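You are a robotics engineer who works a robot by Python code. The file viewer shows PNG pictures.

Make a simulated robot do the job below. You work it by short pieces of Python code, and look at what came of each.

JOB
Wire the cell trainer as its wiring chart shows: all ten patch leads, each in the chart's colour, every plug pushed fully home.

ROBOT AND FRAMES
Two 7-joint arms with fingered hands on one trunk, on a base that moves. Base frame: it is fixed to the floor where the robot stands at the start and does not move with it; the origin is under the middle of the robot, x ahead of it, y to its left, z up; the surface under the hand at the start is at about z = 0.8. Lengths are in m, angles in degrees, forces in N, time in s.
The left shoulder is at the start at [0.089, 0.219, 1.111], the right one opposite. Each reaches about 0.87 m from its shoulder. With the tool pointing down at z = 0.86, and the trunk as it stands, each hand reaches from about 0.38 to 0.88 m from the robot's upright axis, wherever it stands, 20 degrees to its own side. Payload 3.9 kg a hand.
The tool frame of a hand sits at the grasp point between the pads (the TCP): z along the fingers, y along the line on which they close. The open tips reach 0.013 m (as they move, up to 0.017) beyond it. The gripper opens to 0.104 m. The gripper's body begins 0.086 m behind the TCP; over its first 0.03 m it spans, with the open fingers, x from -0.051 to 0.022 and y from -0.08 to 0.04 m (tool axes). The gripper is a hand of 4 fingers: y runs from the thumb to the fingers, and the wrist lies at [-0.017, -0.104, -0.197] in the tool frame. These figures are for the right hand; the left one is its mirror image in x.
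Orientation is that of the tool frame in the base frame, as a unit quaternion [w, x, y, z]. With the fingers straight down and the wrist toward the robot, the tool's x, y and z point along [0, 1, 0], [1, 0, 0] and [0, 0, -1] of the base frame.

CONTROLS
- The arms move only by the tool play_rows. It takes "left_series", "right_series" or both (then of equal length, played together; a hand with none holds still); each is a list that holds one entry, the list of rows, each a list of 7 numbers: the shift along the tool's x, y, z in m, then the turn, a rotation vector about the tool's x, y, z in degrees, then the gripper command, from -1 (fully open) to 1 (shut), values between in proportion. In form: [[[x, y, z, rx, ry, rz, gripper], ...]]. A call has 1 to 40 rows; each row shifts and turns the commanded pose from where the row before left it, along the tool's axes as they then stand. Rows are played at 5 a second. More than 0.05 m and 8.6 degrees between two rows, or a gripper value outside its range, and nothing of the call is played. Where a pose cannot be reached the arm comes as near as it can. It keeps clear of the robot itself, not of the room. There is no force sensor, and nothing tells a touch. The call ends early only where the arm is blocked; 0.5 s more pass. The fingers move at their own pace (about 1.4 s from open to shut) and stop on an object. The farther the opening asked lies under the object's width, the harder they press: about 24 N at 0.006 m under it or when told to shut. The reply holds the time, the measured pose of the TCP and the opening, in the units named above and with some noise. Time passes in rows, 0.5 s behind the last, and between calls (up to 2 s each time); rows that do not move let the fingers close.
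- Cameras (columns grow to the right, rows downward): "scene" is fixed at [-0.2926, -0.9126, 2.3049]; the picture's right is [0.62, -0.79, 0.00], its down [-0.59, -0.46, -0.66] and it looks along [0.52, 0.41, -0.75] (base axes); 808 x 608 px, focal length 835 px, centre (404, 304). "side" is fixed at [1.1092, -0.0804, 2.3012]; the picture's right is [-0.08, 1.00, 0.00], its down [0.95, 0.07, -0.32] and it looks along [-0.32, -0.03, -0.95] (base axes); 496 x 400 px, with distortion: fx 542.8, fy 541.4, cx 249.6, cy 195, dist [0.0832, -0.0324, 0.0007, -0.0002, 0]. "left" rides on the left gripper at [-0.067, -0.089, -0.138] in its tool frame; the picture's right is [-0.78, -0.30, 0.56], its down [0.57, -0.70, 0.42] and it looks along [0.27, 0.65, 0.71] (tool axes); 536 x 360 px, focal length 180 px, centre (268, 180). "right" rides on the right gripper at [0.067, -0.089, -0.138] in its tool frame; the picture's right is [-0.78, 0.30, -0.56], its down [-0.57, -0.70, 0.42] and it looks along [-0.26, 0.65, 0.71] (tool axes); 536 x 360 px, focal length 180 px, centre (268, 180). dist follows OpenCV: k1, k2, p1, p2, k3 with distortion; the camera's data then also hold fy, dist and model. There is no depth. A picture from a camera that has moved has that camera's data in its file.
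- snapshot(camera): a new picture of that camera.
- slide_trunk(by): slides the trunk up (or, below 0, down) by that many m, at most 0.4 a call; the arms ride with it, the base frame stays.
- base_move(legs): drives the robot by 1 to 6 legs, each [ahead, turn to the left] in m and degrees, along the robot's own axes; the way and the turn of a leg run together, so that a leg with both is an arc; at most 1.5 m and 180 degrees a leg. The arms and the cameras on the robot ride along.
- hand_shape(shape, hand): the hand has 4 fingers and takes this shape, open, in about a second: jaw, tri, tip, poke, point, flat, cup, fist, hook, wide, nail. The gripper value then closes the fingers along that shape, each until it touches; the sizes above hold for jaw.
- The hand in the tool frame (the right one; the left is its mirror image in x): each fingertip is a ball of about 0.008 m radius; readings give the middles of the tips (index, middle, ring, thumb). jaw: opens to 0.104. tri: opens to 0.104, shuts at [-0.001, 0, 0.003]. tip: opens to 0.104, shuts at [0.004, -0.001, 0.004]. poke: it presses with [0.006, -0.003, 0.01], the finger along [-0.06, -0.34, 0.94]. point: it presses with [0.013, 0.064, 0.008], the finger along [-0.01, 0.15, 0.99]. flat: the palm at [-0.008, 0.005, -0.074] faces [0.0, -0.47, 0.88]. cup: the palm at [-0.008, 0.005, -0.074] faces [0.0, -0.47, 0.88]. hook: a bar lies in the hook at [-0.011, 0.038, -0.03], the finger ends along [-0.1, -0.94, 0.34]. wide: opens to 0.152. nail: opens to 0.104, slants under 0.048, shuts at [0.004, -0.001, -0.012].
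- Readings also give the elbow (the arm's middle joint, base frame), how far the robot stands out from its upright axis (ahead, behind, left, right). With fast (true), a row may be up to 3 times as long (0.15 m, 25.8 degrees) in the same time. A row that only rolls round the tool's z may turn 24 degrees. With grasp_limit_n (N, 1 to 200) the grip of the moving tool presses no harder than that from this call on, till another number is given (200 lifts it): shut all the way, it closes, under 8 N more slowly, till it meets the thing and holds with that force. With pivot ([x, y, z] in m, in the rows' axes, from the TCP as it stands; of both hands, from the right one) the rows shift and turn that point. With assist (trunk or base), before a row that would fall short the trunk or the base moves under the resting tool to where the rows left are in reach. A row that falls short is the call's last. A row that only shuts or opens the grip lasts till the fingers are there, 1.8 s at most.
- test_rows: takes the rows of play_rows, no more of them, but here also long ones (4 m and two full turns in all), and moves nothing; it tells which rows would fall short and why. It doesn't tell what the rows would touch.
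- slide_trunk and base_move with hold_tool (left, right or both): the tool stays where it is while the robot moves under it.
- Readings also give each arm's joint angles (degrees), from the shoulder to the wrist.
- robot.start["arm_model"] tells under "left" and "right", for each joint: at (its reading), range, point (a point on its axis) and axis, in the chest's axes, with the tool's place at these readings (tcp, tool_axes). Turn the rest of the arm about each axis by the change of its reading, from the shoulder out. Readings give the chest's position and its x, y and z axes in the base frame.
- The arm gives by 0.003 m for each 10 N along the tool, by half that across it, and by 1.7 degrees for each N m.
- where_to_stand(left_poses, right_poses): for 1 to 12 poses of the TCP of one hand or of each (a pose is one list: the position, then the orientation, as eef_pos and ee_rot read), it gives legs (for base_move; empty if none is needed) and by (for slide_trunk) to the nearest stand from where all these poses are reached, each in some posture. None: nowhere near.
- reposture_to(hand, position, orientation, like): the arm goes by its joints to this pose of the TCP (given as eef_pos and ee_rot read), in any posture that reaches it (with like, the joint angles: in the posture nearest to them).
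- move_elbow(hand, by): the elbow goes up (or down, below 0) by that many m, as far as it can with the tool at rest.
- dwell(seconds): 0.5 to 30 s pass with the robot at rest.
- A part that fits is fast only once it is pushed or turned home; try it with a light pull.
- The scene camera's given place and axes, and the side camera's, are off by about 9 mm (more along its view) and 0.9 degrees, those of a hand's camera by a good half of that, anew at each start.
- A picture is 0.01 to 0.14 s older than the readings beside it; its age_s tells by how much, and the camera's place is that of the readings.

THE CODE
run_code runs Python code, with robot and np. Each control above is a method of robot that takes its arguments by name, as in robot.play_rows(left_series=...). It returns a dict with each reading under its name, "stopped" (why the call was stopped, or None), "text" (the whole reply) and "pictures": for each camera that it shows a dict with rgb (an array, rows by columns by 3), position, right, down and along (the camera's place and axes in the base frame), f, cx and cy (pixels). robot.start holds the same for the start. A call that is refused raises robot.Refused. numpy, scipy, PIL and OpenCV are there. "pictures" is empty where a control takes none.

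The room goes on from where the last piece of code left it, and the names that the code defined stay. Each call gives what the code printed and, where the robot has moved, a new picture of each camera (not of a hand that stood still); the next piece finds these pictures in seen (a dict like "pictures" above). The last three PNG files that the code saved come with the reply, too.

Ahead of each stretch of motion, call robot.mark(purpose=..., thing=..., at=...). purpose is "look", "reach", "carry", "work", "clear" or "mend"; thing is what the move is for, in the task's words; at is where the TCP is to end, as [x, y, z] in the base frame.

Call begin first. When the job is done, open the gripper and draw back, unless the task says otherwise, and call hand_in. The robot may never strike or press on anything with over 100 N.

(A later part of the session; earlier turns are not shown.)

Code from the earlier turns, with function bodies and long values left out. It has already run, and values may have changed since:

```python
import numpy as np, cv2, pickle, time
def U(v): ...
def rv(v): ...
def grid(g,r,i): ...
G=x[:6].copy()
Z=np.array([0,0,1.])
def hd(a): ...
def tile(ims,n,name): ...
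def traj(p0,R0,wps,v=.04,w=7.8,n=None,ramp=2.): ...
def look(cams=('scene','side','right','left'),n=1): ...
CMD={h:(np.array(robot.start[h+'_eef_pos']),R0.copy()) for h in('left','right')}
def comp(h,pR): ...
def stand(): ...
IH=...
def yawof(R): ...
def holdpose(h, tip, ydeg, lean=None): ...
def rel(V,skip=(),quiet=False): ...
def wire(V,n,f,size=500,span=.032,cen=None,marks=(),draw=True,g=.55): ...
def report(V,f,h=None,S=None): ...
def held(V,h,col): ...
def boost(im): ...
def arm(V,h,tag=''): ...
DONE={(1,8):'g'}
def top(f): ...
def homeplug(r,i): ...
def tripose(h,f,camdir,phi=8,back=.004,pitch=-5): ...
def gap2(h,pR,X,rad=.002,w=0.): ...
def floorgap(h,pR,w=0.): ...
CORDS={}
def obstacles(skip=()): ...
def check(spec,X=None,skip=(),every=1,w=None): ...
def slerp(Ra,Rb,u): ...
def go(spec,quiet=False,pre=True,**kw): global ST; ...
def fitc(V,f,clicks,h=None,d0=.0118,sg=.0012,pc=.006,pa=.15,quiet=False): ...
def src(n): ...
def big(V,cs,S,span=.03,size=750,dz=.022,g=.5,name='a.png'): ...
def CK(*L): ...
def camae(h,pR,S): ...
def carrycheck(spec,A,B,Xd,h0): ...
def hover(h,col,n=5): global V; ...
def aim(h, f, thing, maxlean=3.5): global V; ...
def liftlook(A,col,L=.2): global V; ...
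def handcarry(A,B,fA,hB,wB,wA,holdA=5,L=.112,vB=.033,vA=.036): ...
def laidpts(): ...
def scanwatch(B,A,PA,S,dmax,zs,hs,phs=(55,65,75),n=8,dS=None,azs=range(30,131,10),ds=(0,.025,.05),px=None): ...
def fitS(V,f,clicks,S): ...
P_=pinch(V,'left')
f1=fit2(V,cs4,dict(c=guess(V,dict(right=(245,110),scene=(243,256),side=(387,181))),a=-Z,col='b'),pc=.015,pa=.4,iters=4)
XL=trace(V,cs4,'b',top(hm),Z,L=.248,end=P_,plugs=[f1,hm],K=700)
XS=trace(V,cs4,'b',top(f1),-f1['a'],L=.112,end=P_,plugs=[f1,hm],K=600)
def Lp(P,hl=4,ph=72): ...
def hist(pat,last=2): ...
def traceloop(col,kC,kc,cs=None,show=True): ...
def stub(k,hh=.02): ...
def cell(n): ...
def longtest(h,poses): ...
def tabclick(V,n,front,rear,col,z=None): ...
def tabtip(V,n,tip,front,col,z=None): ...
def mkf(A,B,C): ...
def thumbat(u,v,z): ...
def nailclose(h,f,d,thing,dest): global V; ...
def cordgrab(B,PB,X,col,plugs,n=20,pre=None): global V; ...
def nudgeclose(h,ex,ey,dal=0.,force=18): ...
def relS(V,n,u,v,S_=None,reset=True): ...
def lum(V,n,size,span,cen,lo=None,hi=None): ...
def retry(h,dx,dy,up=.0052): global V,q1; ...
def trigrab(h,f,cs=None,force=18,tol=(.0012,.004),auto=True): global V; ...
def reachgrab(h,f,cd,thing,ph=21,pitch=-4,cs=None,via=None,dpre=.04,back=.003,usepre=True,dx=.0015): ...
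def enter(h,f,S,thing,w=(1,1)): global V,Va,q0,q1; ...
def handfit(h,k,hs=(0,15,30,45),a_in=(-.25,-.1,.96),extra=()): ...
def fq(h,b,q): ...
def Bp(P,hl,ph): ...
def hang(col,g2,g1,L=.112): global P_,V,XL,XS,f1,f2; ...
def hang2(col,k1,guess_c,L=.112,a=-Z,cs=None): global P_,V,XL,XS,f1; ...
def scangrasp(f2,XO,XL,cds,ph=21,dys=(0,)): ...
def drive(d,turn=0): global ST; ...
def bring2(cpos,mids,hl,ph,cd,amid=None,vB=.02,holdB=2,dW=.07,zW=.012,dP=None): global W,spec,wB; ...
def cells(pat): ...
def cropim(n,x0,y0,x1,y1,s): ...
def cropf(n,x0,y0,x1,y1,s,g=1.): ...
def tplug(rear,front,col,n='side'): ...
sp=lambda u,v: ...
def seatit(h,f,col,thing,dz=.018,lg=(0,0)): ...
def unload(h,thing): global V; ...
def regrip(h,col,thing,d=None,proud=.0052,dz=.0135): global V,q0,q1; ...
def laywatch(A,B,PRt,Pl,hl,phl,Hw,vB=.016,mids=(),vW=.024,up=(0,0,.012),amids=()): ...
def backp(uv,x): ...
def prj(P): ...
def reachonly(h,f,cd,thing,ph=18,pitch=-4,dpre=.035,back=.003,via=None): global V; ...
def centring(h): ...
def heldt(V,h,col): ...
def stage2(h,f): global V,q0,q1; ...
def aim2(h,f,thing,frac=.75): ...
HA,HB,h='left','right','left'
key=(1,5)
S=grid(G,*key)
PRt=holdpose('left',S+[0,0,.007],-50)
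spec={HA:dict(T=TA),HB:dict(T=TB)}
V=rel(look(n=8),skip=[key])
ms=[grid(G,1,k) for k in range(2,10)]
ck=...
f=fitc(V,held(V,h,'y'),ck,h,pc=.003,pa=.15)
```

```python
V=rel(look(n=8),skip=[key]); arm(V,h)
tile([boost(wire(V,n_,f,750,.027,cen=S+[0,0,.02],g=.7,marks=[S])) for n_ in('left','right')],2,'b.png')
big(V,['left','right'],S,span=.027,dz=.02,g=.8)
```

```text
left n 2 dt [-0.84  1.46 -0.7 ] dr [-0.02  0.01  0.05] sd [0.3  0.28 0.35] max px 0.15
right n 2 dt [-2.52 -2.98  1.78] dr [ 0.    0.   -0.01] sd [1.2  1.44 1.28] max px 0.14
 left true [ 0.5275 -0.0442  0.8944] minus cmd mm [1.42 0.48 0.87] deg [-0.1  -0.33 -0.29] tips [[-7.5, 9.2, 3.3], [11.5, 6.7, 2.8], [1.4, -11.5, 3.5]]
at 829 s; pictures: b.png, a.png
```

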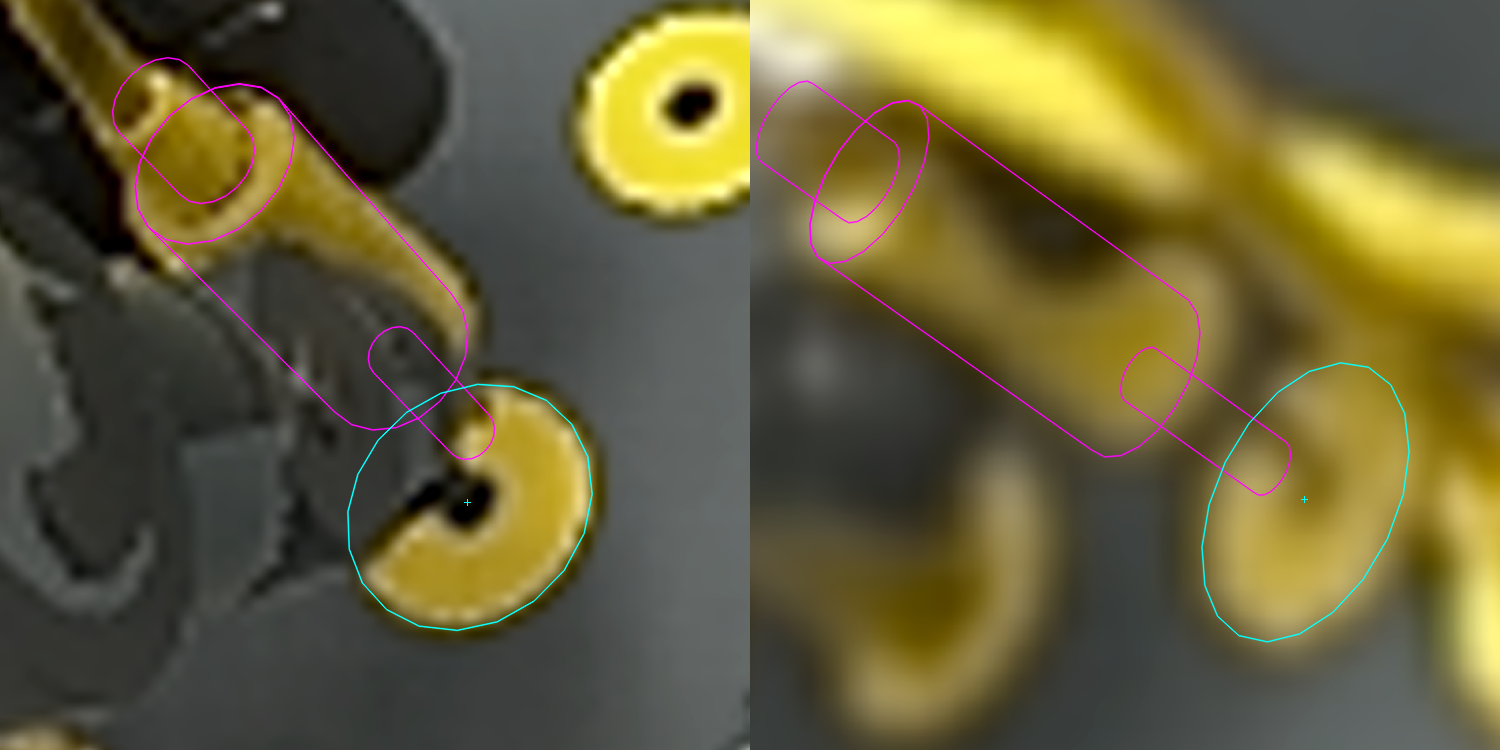

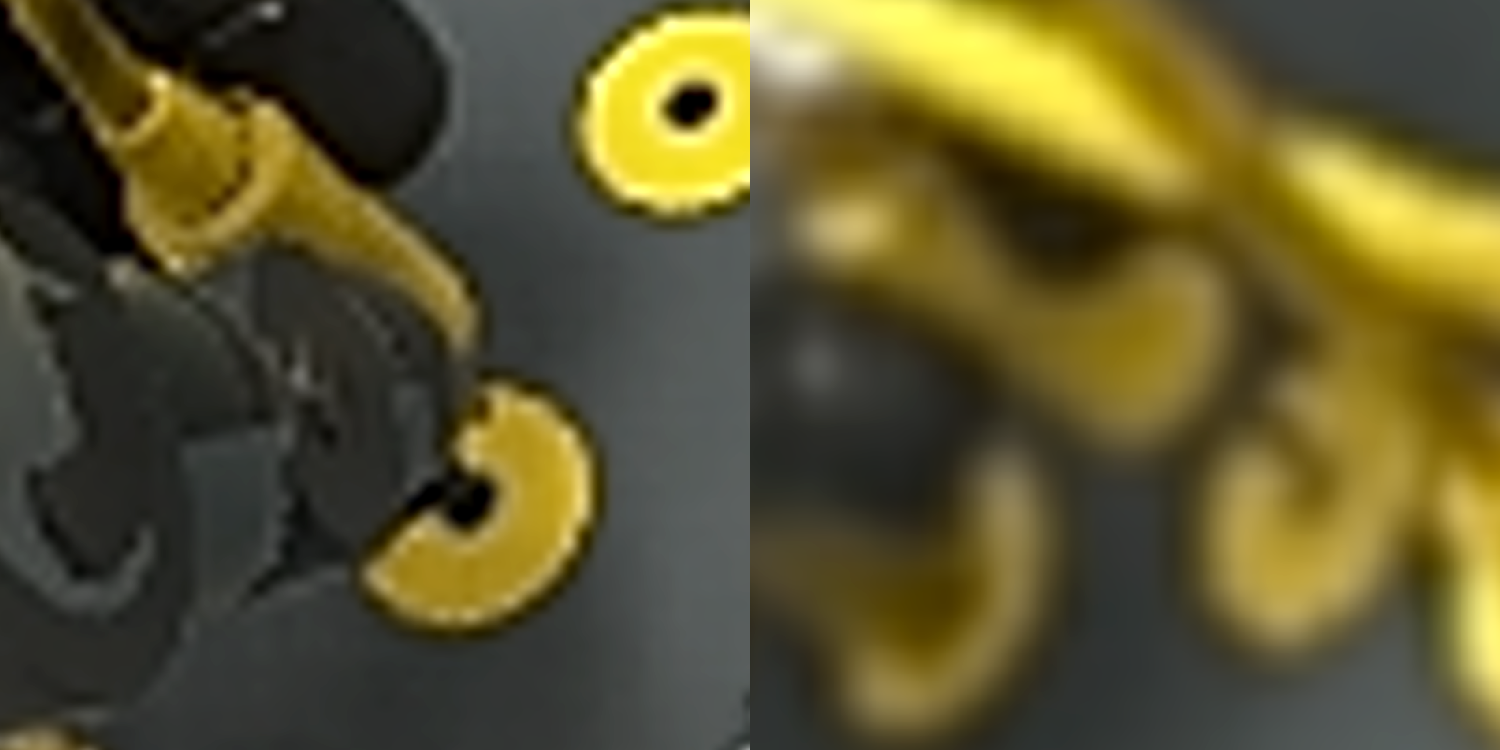

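```python
ck=CK(('left','ring',138,215,.5),('left','ring',180,248,.4),('left','ring',250,200,.4),('left','ring',275,145,.5),('left','ring',250,105,.6),('left','top',132,105,.7),('left','edge',400,228,.6),('left','edge',455,280,.5),('left','fring',473,335,.7),('left','tip',478,410,1.),
      ('right','ring',842,232,.6),('right','ring',922,175,.8),('right','fring',1128,437,.6),('right','fring',1195,385,.6),('right','fring',1220,300,.6),('right','axis',1275,430,.7))
f=fitc(V,f,ck,h,pc=.003,pa=.15); report(V,f,h,S)
V=rel(look(n=10),skip=[key],quiet=True); V=rel(look(n=8),skip=[key]); arm(V,h)
tile([boost(wire(V,n_,f,750,.027,cen=S+[0,0,.02],g=.7,marks=[S])) for n_ in('left','right')],2,'b.png')
big(V,['left','right'],S,span=.027,dz=.02,g=.8)
```

```text
residuals [('l', 'ring', [0.1]), ('l', 'ring', [0.3]), ('l', 'ring', [-0.2]), ('l', 'ring', [0.3]), ('l', 'ring', [0.1]), ('l', 'top', [0.3, 0.6]), ('l', 'edge', [0.0]), ('l', 'edge', [-0.0]), ('l', 'fring', [0.3]), ('l', 'tip', [0.3, 0.1]), ('r', 'ring', [-0.3]), ('r', 'ring', [0.6]), ('r', 'fring', [-0.2]), ('r', 'fring', [0.2]), ('r', 'fring', [0.4]), ('r', 'axis', [0.6])]
c [ 0.5293 -0.0468  0.8869] lean(deg x,y) [-5.1 -7. ] sd [0.74 0.6  0.74] rms 0.56
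   tip-socket mm [-2.08 -4.51  7.02]
   in hand c [1.8 1.8 7.6] a [ 0.128 -0.124  0.984] tips along [-6.4 -4.1 -2.5] dist [11.  11.1 13.7]
left n 2 dt [-0.84  1.44 -0.73] dr [-0.02  0.01  0.05] sd [0.31 0.28 0.36] max px 0.15
right n 1 dt [ 0.33 -1.06 -0.54] dr [-0.01  0.   -0.01] sd [1.45 1.25 1.26] max px 0.01
 left true [ 0.5275 -0.0442  0.8943] minus cmd mm [1.42 0.46 0.84] deg [-0.1  -0.33 -0.29] tips [[-7.5, 9.2, 3.3], [11.5, 6.7, 2.8], [1.4, -11.5, 3.5]]
at 836 s; pictures: b.png, a.png
```

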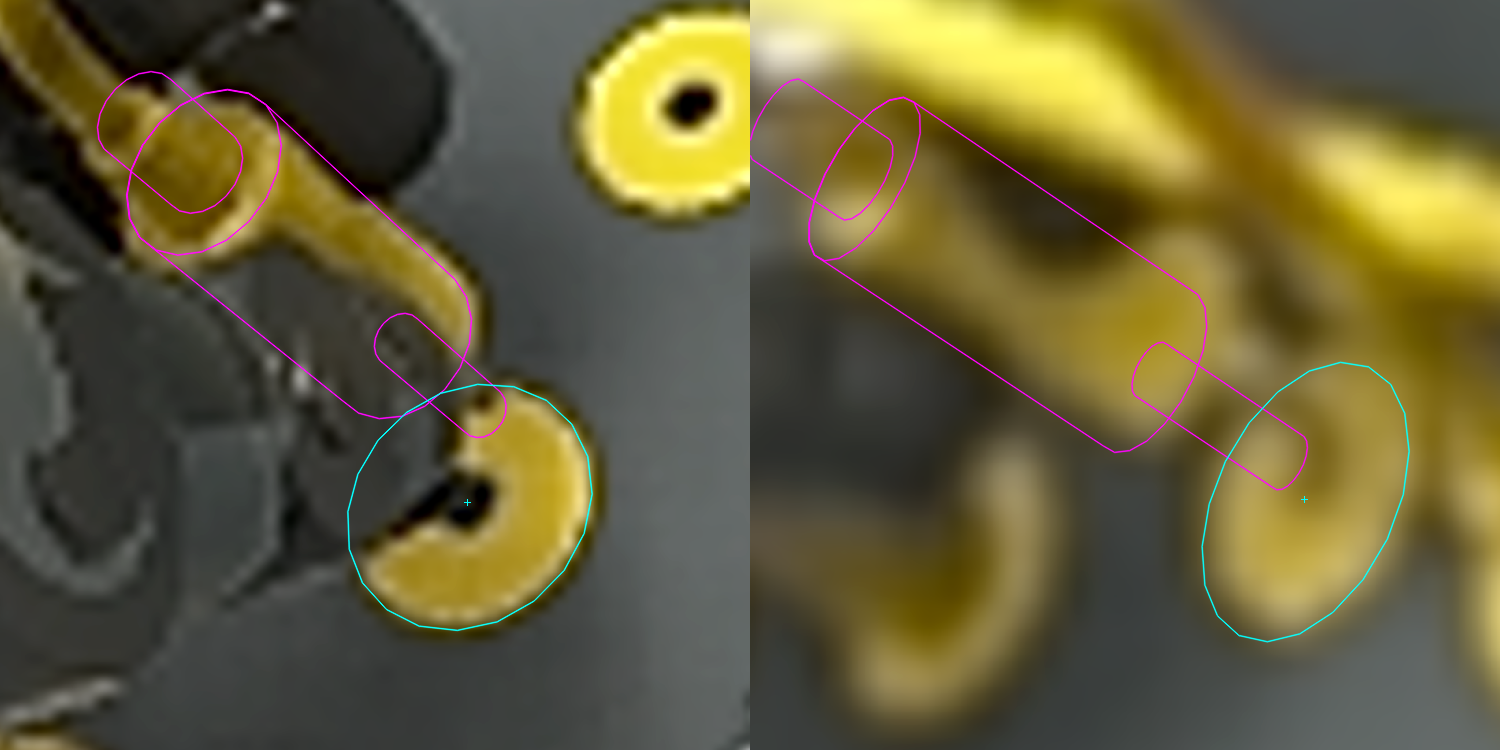

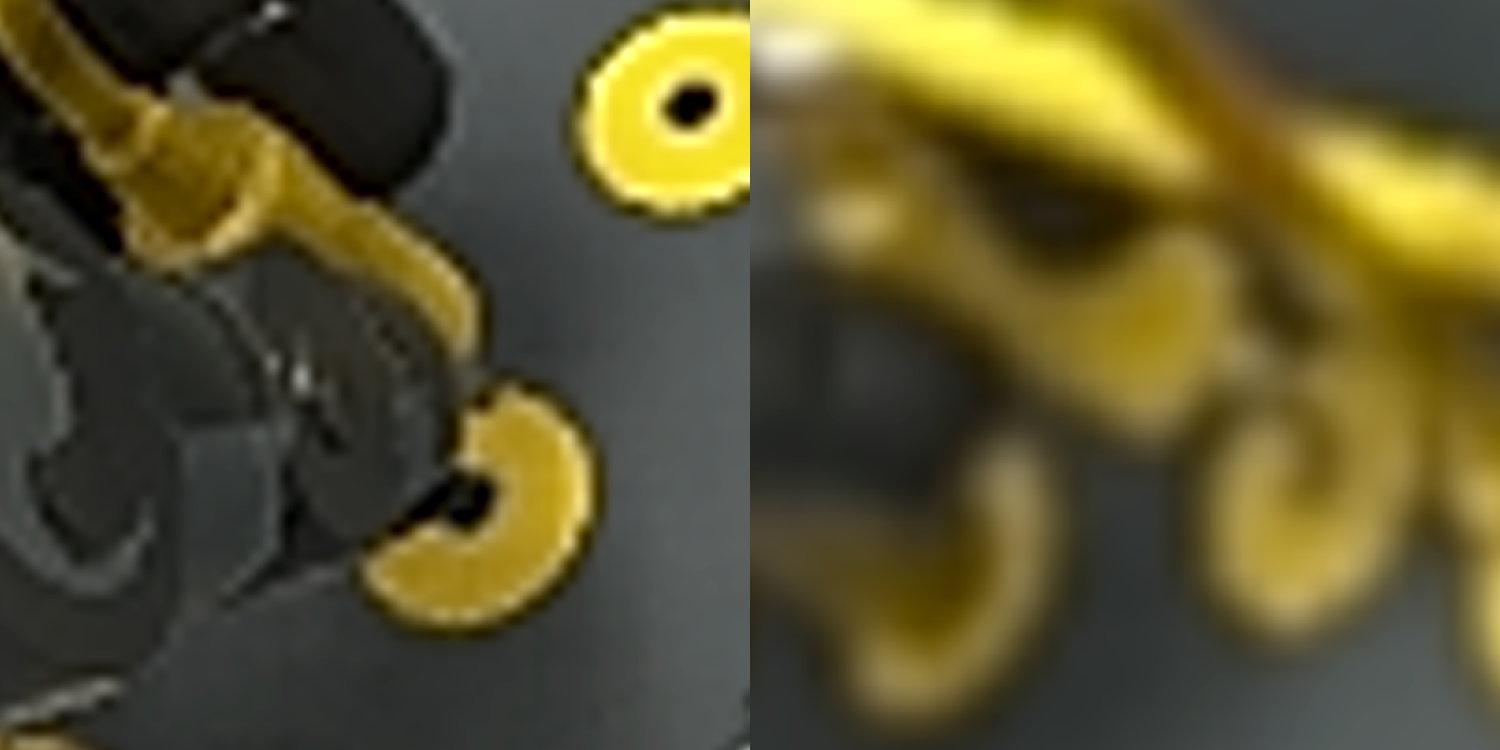

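```python
ck=CK(('left','ring',132,238,.5),('left','ring',178,258,.4),('left','ring',240,215,.4),('left','ring',270,155,.5),('left','ring',240,112,.6),('left','top',115,118,.7),('left','edge',400,218,.6),('left','edge',460,268,.5),('left','fring',478,330,.7),('left','tip',485,402,1.),
      ('right','ring',848,222,.6),('right','fring',1145,422,.6),('right','fring',1205,360,.7),('right','fring',1222,285,.7),('right','axis',1285,405,.7))
f=fitc(V,f,ck,h,pc=.003,pa=.15); report(V,f,h,S)
for hdg in(-42,-50,-58):
    PRt=holdpose('left',S+[0,0,.006],hdg); q=holdpose('left',S-[0,0,.0135],hdg)
    print(hdg,'hover',gap2('left',PRt,obstacles(()),.006,.004)[0],{c:gap2('left',PRt,CORDS[c],.002,.004)[0] for c in('2-4','7-9')},'home',[gap2('left',q,obstacles(()),.006,w_)[0] for w_ in(.004,.026)],{c:[gap2('left',q,CORDS[c],.002,w_)[0] for w_ in(.004,.026)] for c in('2-4','7-9')},floorgap('left',q,.004))
PRt=holdpose('left',S+[0,0,.006],-50); assert f['rms']<.9
go({h:dict(wps=[comp(h,PRt)],v=.004,w=3.,ramp=1)}); hover(h,'y'); big(V,['left','right'],S,span=.027,dz=.02,g=.8)
```

```text
residuals [('l', 'ring', [0.4]), ('l', 'ring', [0.2]), ('l', 'ring', [-0.1]), ('l', 'ring', [0.5]), ('l', 'ring', [0.1]), ('l', 'top', [0.7, 0.7]), ('l', 'edge', [0.2]), ('l', 'edge', [0.0]), ('l', 'fring', [0.6]), ('l', 'tip', [0.4, -0.8]), ('r', 'ring', [-0.2]), ('r', 'fring', [-0.3]), ('r', 'fring', [0.4]), ('r', 'fring', [0.5]), ('r', 'axis', [1.3])]
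c [ 0.5291 -0.0466  0.8874] lean(deg x,y) [ -5.7 -10.2] sd [0.75 0.58 0.78] rms 0.70
   tip-socket mm [-2.5  -5.88  7.8 ]
   in hand c [1.6 1.7 7.1] a [ 0.085 -0.086  0.993] tips along [-5.2 -3.8 -2.4] dist [11.3 11.2 13.4]
-42 hover 19.9 {'2-4': 19.0, '7-9': 7.5} home [14.0, 14.0] {'2-4': [8.1, 8.1], '7-9': [18.9, 18.9]} 8.7
-50 hover 17.0 {'2-4': 19.9, '7-9': 6.6} home [14.2, 15.5] {'2-4': [12.4, 12.4], '7-9': [18.5, 18.5]} 8.7
-58 hover 14.1 {'2-4': 16.9, '7-9': 5.8} home [9.9, 11.1] {'2-4': [14.2, 16.6], '7-9': [18.2, 18.2]} 8.7
4 rows, clock 839.7
  left [ 0.5252 -0.0456  0.8926] err [-0.  -0.6  0.2] w 0.0009 q [21, 42, -48, 123, 32, -59, 26]
left n 3 dt [ 0.51  1.16 -0.2 ] dr [-0. -0. -0.] sd [0.24 0.22 0.22] max px 0.07
right n 2 dt [ 0.78 -0.56 -0.72] dr [-0.    0.01 -0.01] sd [0.85 0.96 0.89] max px 0.06
 left true [ 0.5252 -0.0448  0.8917] minus cmd mm [ 0.03  0.14 -0.68] deg [-0.18 -0.33  0.15] tips [[-6.8, 8.6, 3.8], [11.1, 6.7, 3.6], [0.2, -11.1, 2.7]]
at 840 s; pictures: scene, left, side, b.png, a.png
```

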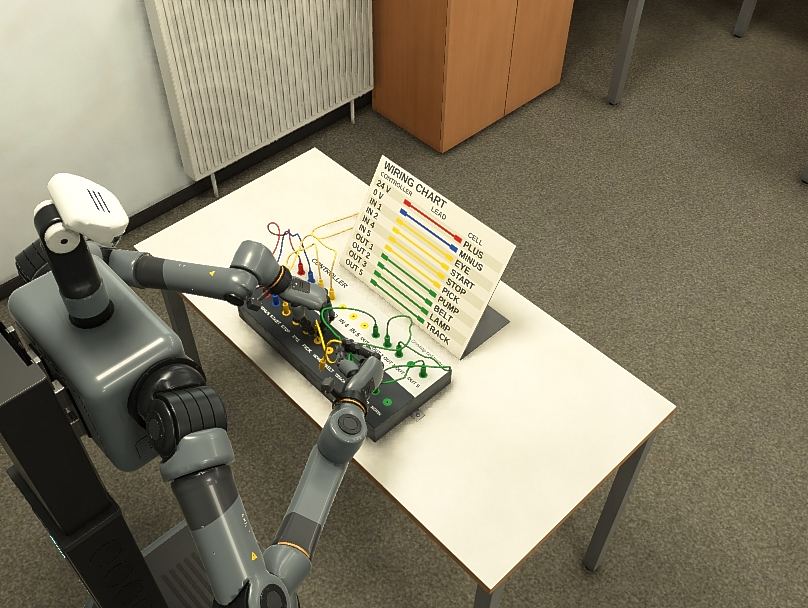

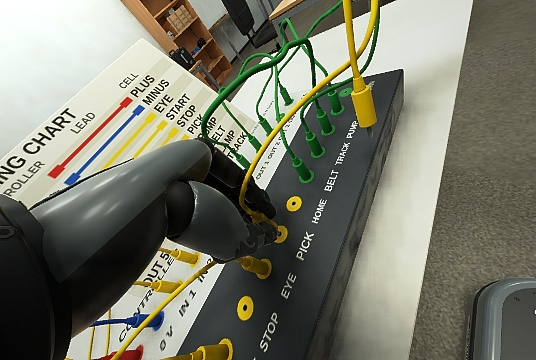

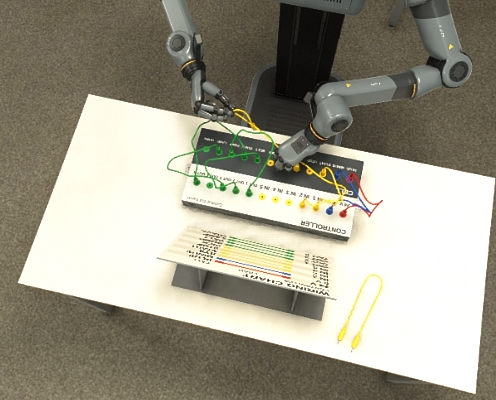

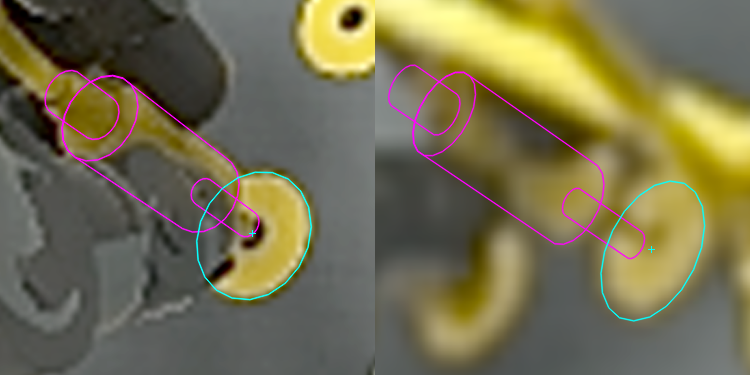

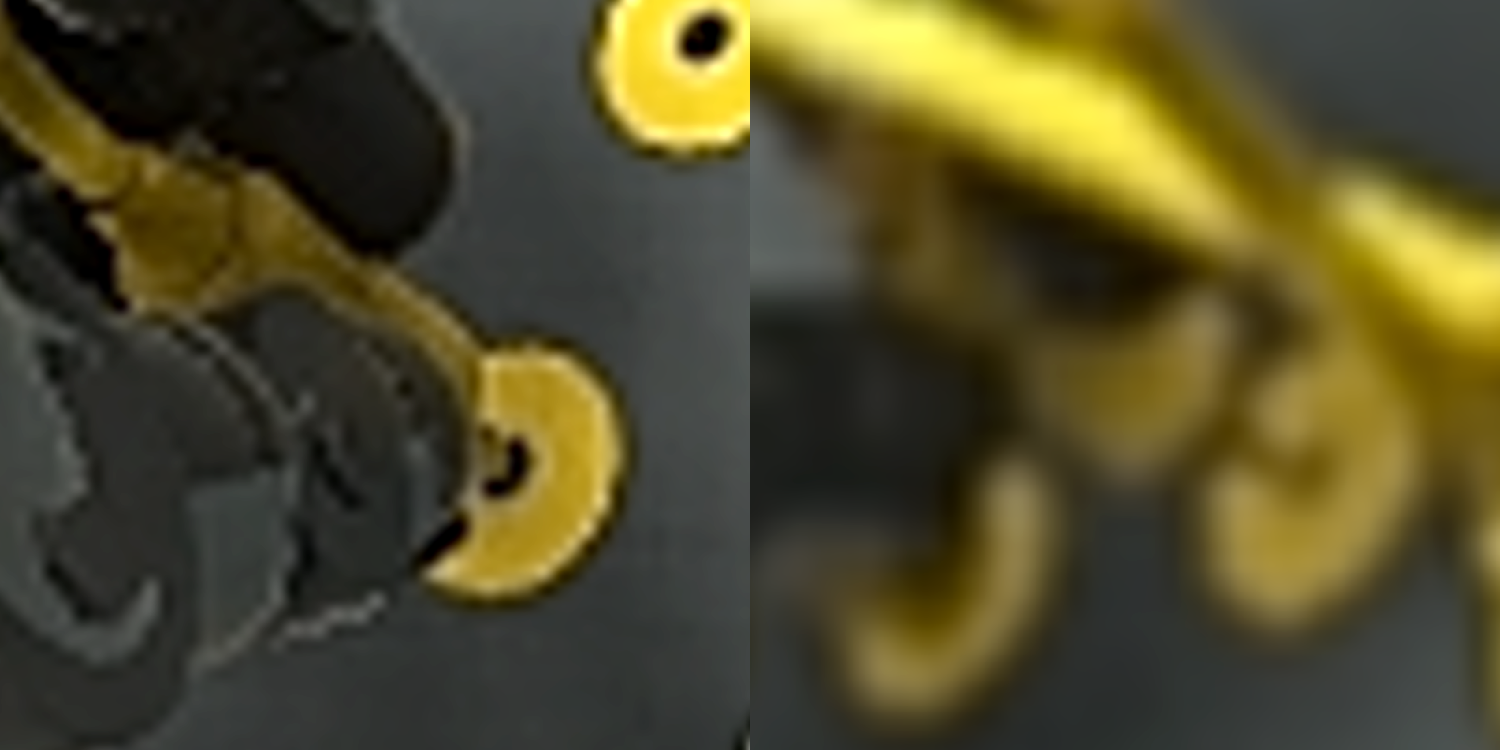

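```python
relS(V,'right',1305,488,reset=False)
ck=CK(('left','ring',135,295,.7),('left','ring',188,303,.6),('left','ring',242,250,.6),('left','ring',252,195,.7),('left','top',105,175,.8),('left','edge',400,278,.6),('left','edge',460,332,.5),('left','tip',490,452,.5),
      ('right','fring',1125,462,.6),('right','fring',1190,412,.7),('right','fring',1215,320,.7),('right','axis',1243,435,.6),('right','tip',1283,462,.8),('right','edge',935,330,.9))
f=fitc(V,held(V,h,'y'),ck,h,pc=.003,pa=.1); report(V,f,h,S)
tile([boost(wire(V,n_,f,750,.027,cen=S+[0,0,.02],g=.7,marks=[S])) for n_ in('left','right')],2,'b.png')
```

```text
right turned by deg 0.1
  residuals [('l', 'ring', [0.0]), ('l', 'ring', [-0.0]), ('l', 'ring', [-0.0]), ('l', 'ring', [0.1]), ('l', 'top', [0.7, 0.5]), ('l', 'edge', [0.2]), ('l', 'edge', [-0.2]), ('l', 'tip', [-0.1, -0.2]), ('r', 'fring', [-0.1]), ('r', 'fring', [0.1]), ('r', 'fring', [0.5]), ('r', 'axis', [0.7]), ('r', 'tip', [-0.7, 0.4]), ('r', 'edge', [-0.6])]
c [ 0.5282 -0.0457  0.885 ] lean(deg x,y) [-0.8  0.2] sd [0.6  0.39 0.75] rms 0.62
   tip-socket mm [-1.13 -0.05  4.75]
   in hand c [2.2 2.  6.8] a [ 0.078 -0.098  0.992] tips along [-4.3 -2.9 -2.9] dist [10.8 10.1 13.5]
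at 840 s; pictures: b.png
```

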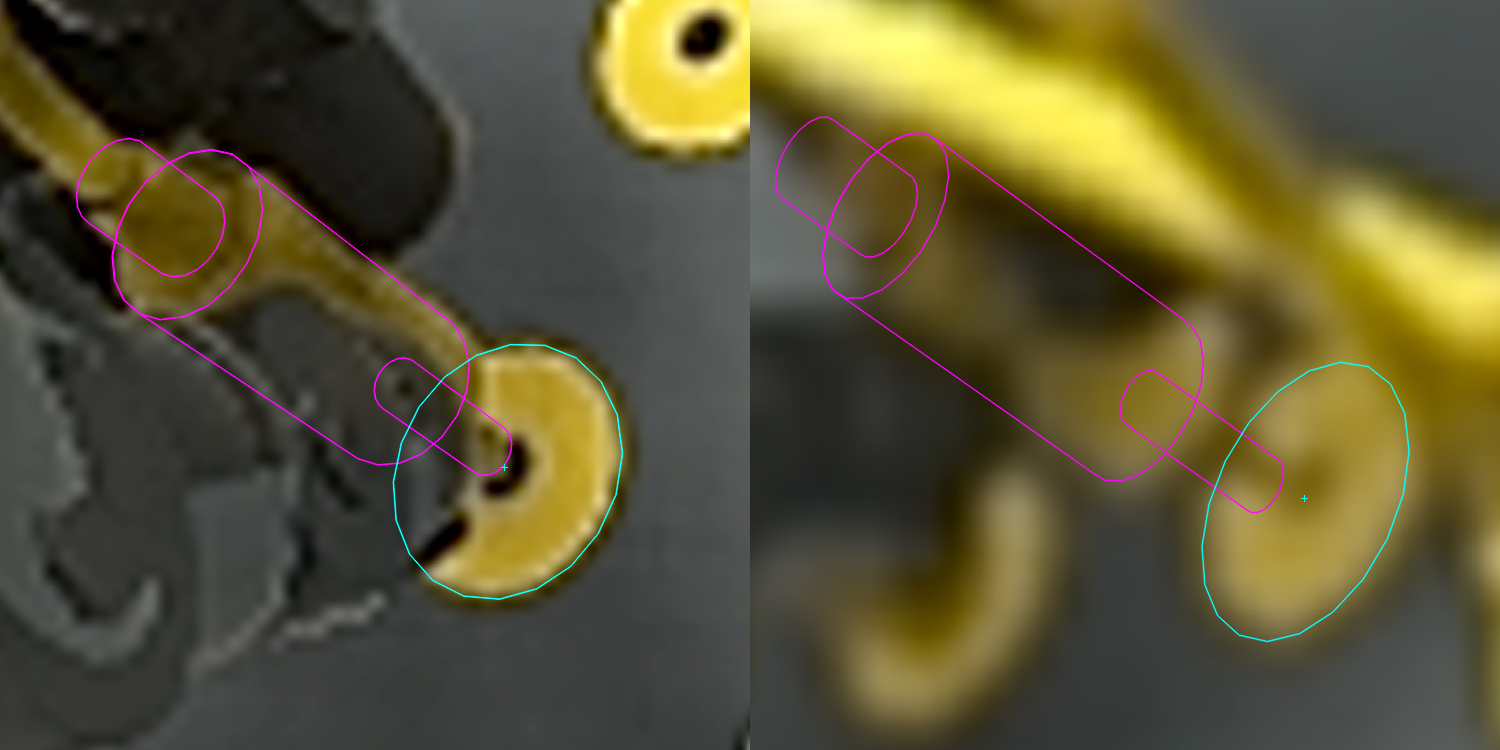

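```python
dd=np.array([.0004,-.0003,0]); f['c']=f['c']+dd; f['tip']=f['tip']+dd
lg=aim(h,f,'yellow plug into PICK')
```

```text
left to go [-0.3  0.1 -3.3]
moved [ 1.7 -0.2 -7.3] lag [ 1.  -0.6  1.5] off target [ 1.  -0.6 -2.5]
[[-6.8, 8.6, 3.8], [11.1, 6.7, 3.6], [0.2, -11.1, 2.7]]
at 841 s; pictures: scene, left, side, a.png
```

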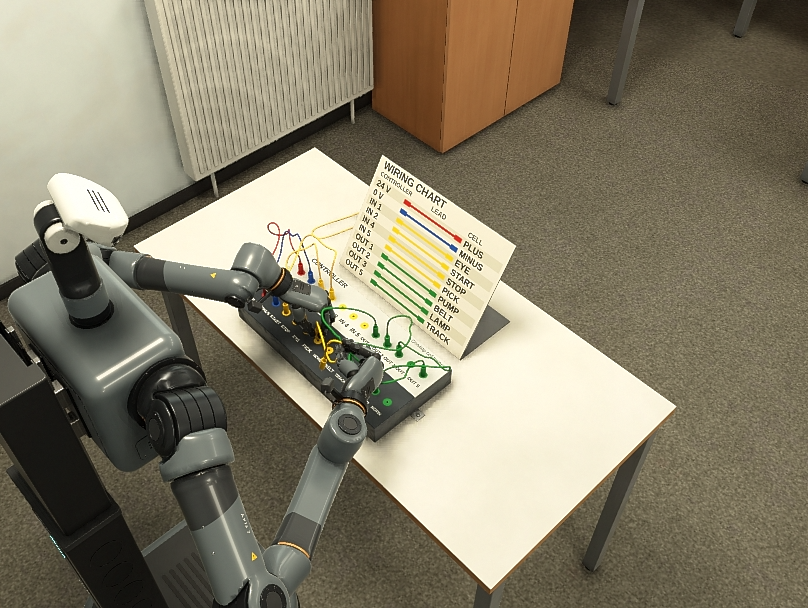

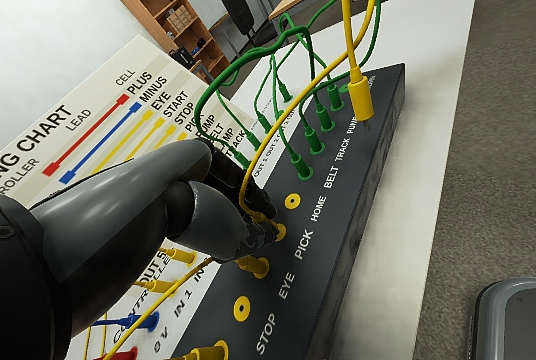

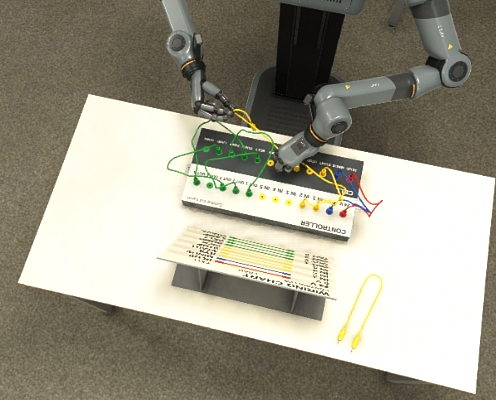

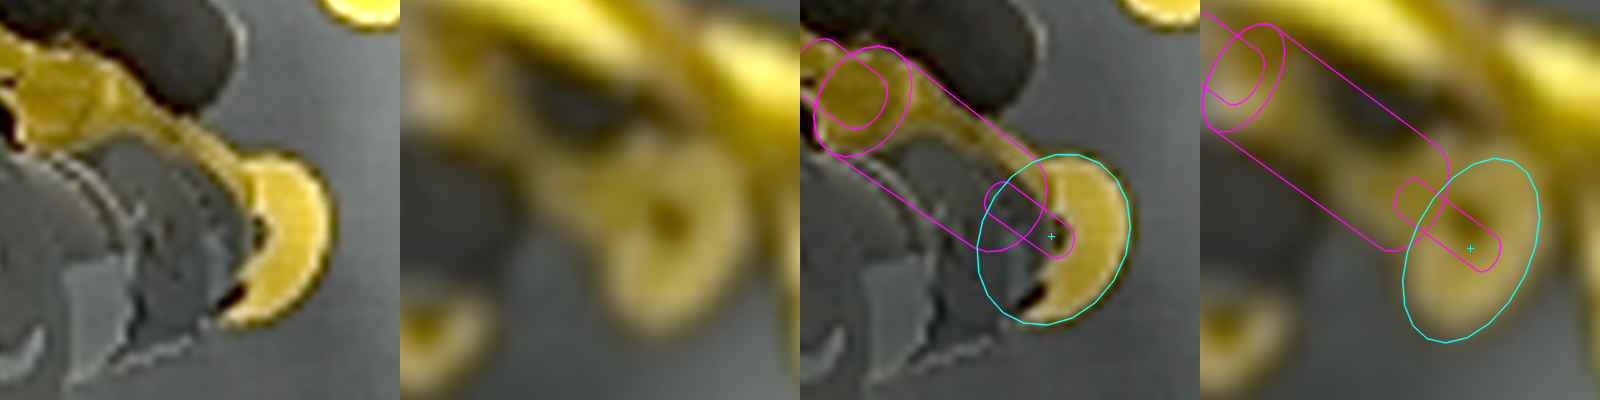

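```python
ok=seatit(h,f,'y','yellow plug in PICK',dz=.0185,lg=lg); print(ok)
```

```text
right no sockets
pressed: moved [ -0.6  -0.  -10.8] tcp z 0.8736 true-cmd [ 1.6 -1.1  9.6] tips [[-6.8, 8.6, 3.8], [11.1, 6.1, 3.6], [0.2, -11.1, 2.7]]
stop - expected mm 0.1
pull: rose [-0.4  0.5  1. ] true-cmd-off [ 1.2 -0.8 -1.8]
right no sockets
True
at 845 s; pictures: scene, left, side, a.png
```

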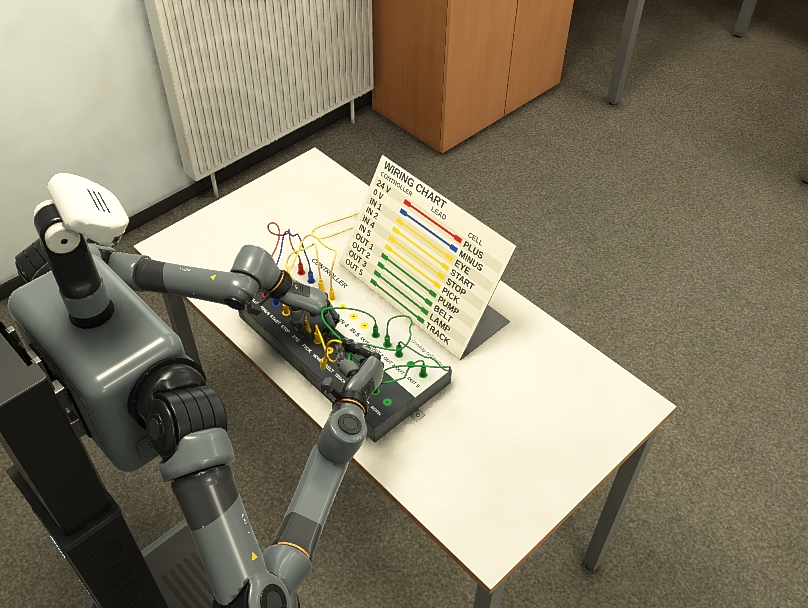

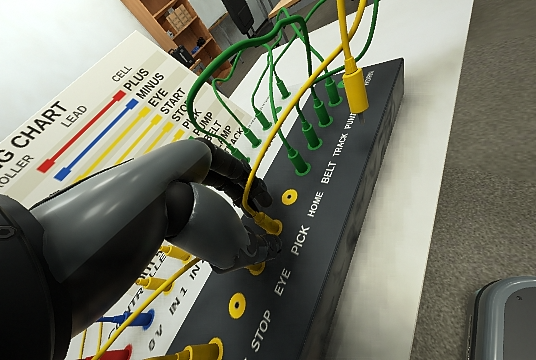

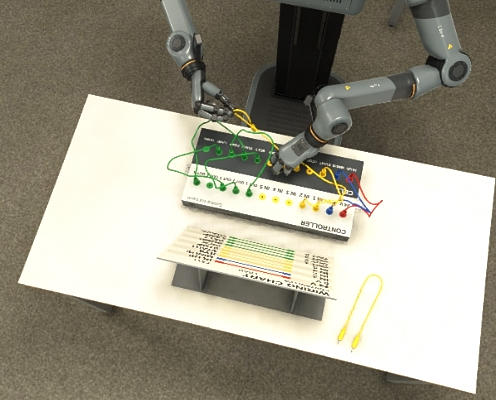

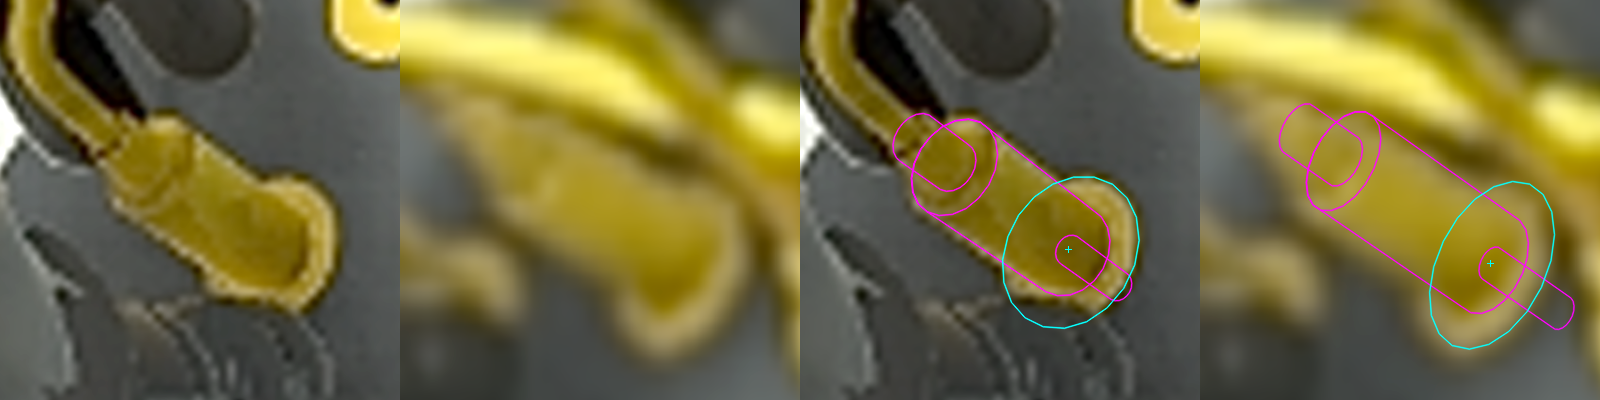

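```python
k1=(1,5); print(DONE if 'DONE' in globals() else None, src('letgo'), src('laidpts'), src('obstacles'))
hang2('y',k1,dict(left=(355,92),scene=(322,362)),cs=['left','scene','right'])
```

```text
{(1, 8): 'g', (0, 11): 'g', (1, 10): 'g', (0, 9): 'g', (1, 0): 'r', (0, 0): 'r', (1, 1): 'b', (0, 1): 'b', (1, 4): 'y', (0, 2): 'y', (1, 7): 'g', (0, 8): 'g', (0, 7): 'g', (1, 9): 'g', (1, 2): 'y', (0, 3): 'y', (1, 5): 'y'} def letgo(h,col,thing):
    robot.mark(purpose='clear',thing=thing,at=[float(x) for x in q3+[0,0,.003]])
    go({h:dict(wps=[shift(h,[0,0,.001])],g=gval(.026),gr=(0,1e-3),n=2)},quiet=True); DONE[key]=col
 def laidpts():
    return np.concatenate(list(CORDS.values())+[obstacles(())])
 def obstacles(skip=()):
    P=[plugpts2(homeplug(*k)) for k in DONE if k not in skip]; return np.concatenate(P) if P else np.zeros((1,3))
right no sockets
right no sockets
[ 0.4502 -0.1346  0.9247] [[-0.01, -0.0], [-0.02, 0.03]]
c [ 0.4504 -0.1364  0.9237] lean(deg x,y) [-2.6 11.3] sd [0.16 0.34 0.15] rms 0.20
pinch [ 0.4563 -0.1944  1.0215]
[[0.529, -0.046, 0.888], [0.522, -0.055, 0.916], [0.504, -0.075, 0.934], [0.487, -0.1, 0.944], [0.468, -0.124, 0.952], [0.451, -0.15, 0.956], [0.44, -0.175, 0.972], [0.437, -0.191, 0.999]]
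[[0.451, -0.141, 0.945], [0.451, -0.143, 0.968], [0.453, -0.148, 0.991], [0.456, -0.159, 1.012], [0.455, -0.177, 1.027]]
at 845 s; pictures: a.png
```

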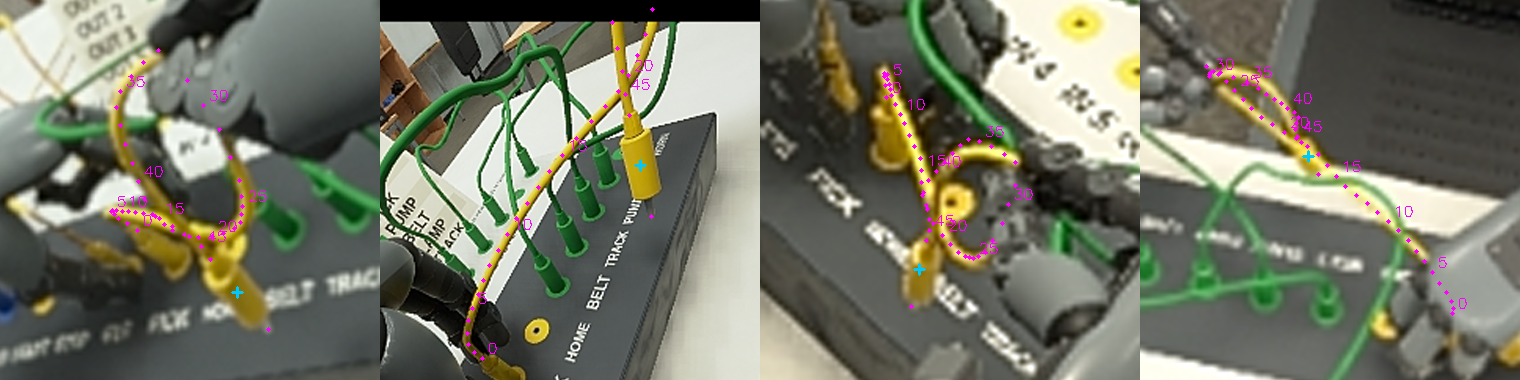

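```python
key=(0,6); S=grid(G,*key); hm=homeplug(*k1); h0=yawof(CMD[HB][1]); print(S,h0,P_-f1['c'])
IH['left']=(np.array([.002,.0012,.007]),U([.15,-.11,.98]))
for hdg in(-15,-25,-35,-45):
    q=holdpose('left',S-[0,0,.0135],hdg); q2_=holdpose('left',S+[0,0,.006],hdg)
    print(hdg,'home',[gap2('left',q,obstacles(()),.006,w_)[0] for w_ in(.004,.026)],{c:[gap2('left',qq,CORDS[c],.002,w_)[0] for qq,w_ in((q,.004),(q,.026),(q2_,.004))] for c in('2-4','3-2','7-9','8-7')},'own',gap2('left',q,XL[:6],.002,.004)[0],camae('left',q2_,S),fq('left',stand(),q))
cpos=np.array([.628,-.072,.958]); hl=-14
dP=(P_-f1['c'])@rv([0,0,hl-h0]).T; Pend=cpos+dP; print(Pend)
wB=[Bp([.442,-.14,1.06],-20,73),Bp([.462,-.078,1.102],-19,68),Bp([.52,-.062,1.113],-17,66),Bp([.585,-.09,1.098],-15,66),Bp(Pend,hl,66)]
fp=dict(c=cpos,a=-Z,col='y'); PG_=tripose(HA,fp,hd(-122),phi=19,back=.004,pitch=-4); W=(PG_[0]-hd(-122)*.075+Z*.085,PG_[1]); print(W[0])
pl_,Rl=CMD[HA]
wA=[(pl_+[0,.003,.03],Rl,.012),(pl_+[.003,.022,.085],slerp(Rl,W[1],.15)),(np.array([.575,.03,1.035]),slerp(Rl,W[1],.6)),W]
TA=traj(*CMD[HA],wA,.028,ramp=2); TB=[CMD[HB]]*6+traj(*CMD[HB],wB,.017,ramp=3)
spec={HA:dict(T=TA),HB:dict(T=TB)}
check(spec,skip=[k1],every=2)
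Xd=np.r_[XS[::2],[f1['c'],f1['tip']]]; carrycheck(spec,HA,HB,Xd,h0)
print('span',[round(float(np.linalg.norm(b[0]-top(hm))),3) for b in TB])
print('dangling-laid',[round(float(np.linalg.norm((b[0]+(Xd-CMD[HB][0])@rv([0,0,yawof(b[1])-h0]).T)[:,None]-laidpts()[None],axis=2).min()),3) for b in TB])
```

```text
[ 0.627  -0.099   0.8531] -22.240606303006853 [ 0.006  -0.058   0.0977]
-15 home [15.2, 18.8] {'2-4': [62.4, 62.4, 77.9], '3-2': [59.3, 59.3, 62.5], '7-9': [0.1, 0.1, -1.5], '8-7': [56.7, 55.5, 56.0]} own 49.1 (np.float64(-171.53923488105235), np.float64(56.56076575309567))  45
-25 home [13.8, 15.1] {'2-4': [59.5, 59.5, 75.4], '3-2': [56.5, 56.5, 60.0], '7-9': [4.5, 4.5, 6.1], '8-7': [53.2, 53.5, 54.1]} own 48.0 (np.float64(178.46076511894765), np.float64(56.56076575309569))  46
-35 home [11.5, 11.5] {'2-4': [59.7, 59.7, 73.3], '3-2': [50.4, 50.4, 56.8], '7-9': [8.4, 8.4, 13.8], '8-7': [50.0, 48.6, 49.7]} own 49.0 (np.float64(168.46076511894765), np.float64(56.56076575309567))  45
-45 home [8.3, 7.9] {'2-4': [62.3, 62.3, 71.5], '3-2': [37.0, 37.0, 51.2], '7-9': [11.7, 12.3, 12.6], '8-7': [45.4, 44.1, 44.8]} own 52.3 (np.float64(158.46076511894765), np.float64(56.560765753095694))  46
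[ 0.6422 -0.1285  1.0557]
[ 0.6676 -0.008   1.0508]
 0 hh  148 | l [ 0.525 -0.044  0.879] floor 13.6 chart 206 plugs 17.2 laid (13.3, (29, 190)) | r [ 0.455 -0.2    1.021] floor 130.3 chart 311 plugs 98.9 laid (46.1, (18, 292))
 2 hh  141 | l [ 0.525 -0.042  0.902] floor 36.2 chart 218 plugs 18.3 laid (5.1, (17, 307)) | r [ 0.455 -0.2    1.021] floor 130.3 chart 311 plugs 98.9 laid (46.1, (18, 292))
 4 hh  150 | l [ 0.527 -0.025  0.956] floor 89.6 chart 244 plugs 55.8 laid (15.5, (12, 307)) | r [ 0.455 -0.2    1.021] floor 130.3 chart 311 plugs 98.9 laid (46.1, (18, 292))
 6 hh  188 | l [0.545 0.01  1.007] floor 141.4 chart 257 plugs 108.2 laid (66.1, (30, 340)) | r [ 0.454 -0.197  1.023] floor 132.0 chart 313 plugs 100.7 laid (46.1, (18, 292))
 8 hh  215 | l [0.582 0.03  1.038] floor 172.0 chart 242 plugs 137.6 laid (65.3, (0, 339)) | r [ 0.447 -0.178  1.035] floor 145.7 chart 328 plugs 116.1 laid (49.9, (18, 293))
10 hh  218 | l [0.635 0.012 1.049] floor 183.0 chart 200 plugs 146.1 laid (65.0, (18, 360)) | r [ 0.442 -0.15   1.054] floor 166.3 chart 346 plugs 138.8 laid (60.0, (31, 292))
12 hh  195 | l [ 0.668 -0.008  1.051] floor 184.3 chart 170 plugs 148.2 laid (71.5, (0, 360)) | r [ 0.444 -0.12   1.074] floor 188.1 chart 359 plugs 160.8 laid (69.0, (31, 293))
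14 hh  159 | l [ 0.668 -0.008  1.051] floor 184.3 chart 170 plugs 148.2 laid (71.5, (0, 360)) | r [ 0.454 -0.089  1.095] floor 210.3 chart 365 plugs 180.2 laid (80.3, (31, 299))
16 hh  132 | l [ 0.668 -0.008  1.051] floor 184.3 chart 170 plugs 148.2 laid (71.5, (0, 360)) | r [ 0.471 -0.072  1.107] floor 223.4 chart 359 plugs 189.2 laid (86.1, (31, 299))
18 hh  106 | l [ 0.668 -0.008  1.051] floor 184.3 chart 170 plugs 148.2 laid (71.5, (0, 360)) | r [ 0.508 -0.062  1.113] floor 230.9 chart 331 plugs 193.5 laid (92.3, (31, 301))
20 hh   98 | l [ 0.668 -0.008  1.051] floor 184.3 chart 170 plugs 148.2 laid (71.5, (0, 360)) | r [ 0.541 -0.066  1.112] floor 229.7 chart 301 plugs 195.0 laid (98.8, (29, 302))
22 hh   94 | l [ 0.668 -0.008  1.051] floor 184.3 chart 170 plugs 148.2 laid (71.5, (0, 360)) | r [ 0.573 -0.083  1.103] floor 221.1 chart 267 plugs 187.0 laid (106.7, (29, 302))
24 hh   88 | l [ 0.668 -0.008  1.051] floor 184.3 chart 170 plugs 148.2 laid (71.5, (0, 360)) | r [ 0.601 -0.098  1.092] floor 209.5 chart 235 plugs 172.3 laid (104.3, (34, 259))
26 hh   84 | l [ 0.668 -0.008  1.051] floor 184.3 chart 170 plugs 148.2 laid (71.5, (0, 360)) | r [ 0.626 -0.115  1.074] floor 191.4 chart 202 plugs 155.7 laid (83.1, (31, 268))
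28 hh   89 | l [ 0.668 -0.008  1.051] floor 184.3 chart 170 plugs 148.2 laid (71.5, (0, 360)) | r [ 0.641 -0.127  1.059] floor 176.5 chart 180 plugs 143.3 laid (67.5, (31, 268))
29 hh   90 | l [ 0.668 -0.008  1.051] floor 184.3 chart 170 plugs 148.2 laid (71.5, (0, 360)) | r [ 0.642 -0.128  1.057] floor 174.5 chart 177 plugs 141.8 laid (65.5, (31, 267))
30 rows: right hand would fall short: row 14, 15, 16 (row 14: joint 4, 7 at its end (1 is at the shoulder); short by 0.015 m and 1.0 degrees; another posture of the arm reaches the last pose; with assist the robot looks for a place from which the rows are in reach)
left fingertips at the last pose, as now bent (base frame): [[0.681, -0.028, 1.052], [0.691, -0.012, 1.046], [0.683, 0.036, 1.092], [0.648, 0.002, 1.047]]
right fingertips at the last pose, as now bent (base frame): [[0.646, -0.122, 1.064], [0.643, -0.128, 1.047], [0.618, -0.194, 1.057], [0.632, -0.121, 1.057]]
dangling gap, span, hands [(91.2, 222, 148), (91.5, 218, 145), (93.7, 210, 141), (100.1, 202, 141), (112.9, 200, 150), (130.5, 208, 164), (156.6, 227, 188), (179.3, 244, 210), (188.5, 248, 215), (195.6, 249, 217), (199.7, 252, 218), (201.5, 255, 213), (187.6, 251, 195), (170.2, 242, 176), (153.8, 233, 159), (140.4, 225, 144), (128.1, 214, 132), (112.8, 198, 118), (99.1, 180, 106), (91.3, 165, 101), (85.0, 152, 98), (74.7, 140, 94), (66.5, 132, 94), (61.3, 125, 94), (57.6, 120, 88), (56.9, 117, 84), (54.2, 117, 84), (54.3, 119, 86), (56.3, 122, 89), (57.2, 123, 90)]
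span [0.216, 0.216, 0.216, 0.216, 0.216, 0.216, 0.216, 0.215, 0.214, 0.214, 0.214, 0.215, 0.217, 0.221, 0.224, 0.227, 0.227, 0.227, 0.227, 0.226, 0.225, 0.223, 0.223, 0.222, 0.222, 0.221, 0.22, 0.219, 0.219, 0.219]
dangling-laid [0.036, 0.036, 0.036, 0.036, 0.036, 0.036, 0.038, 0.045, 0.05, 0.054, 0.058, 0.065, 0.071, 0.078, 0.086, 0.09, 0.091, 0.089, 0.088, 0.084, 0.077, 0.072, 0.071, 0.067, 0.065, 0.064, 0.062, 0.06, 0.059, 0.059]
at 845 s; pictures: scene, side
```

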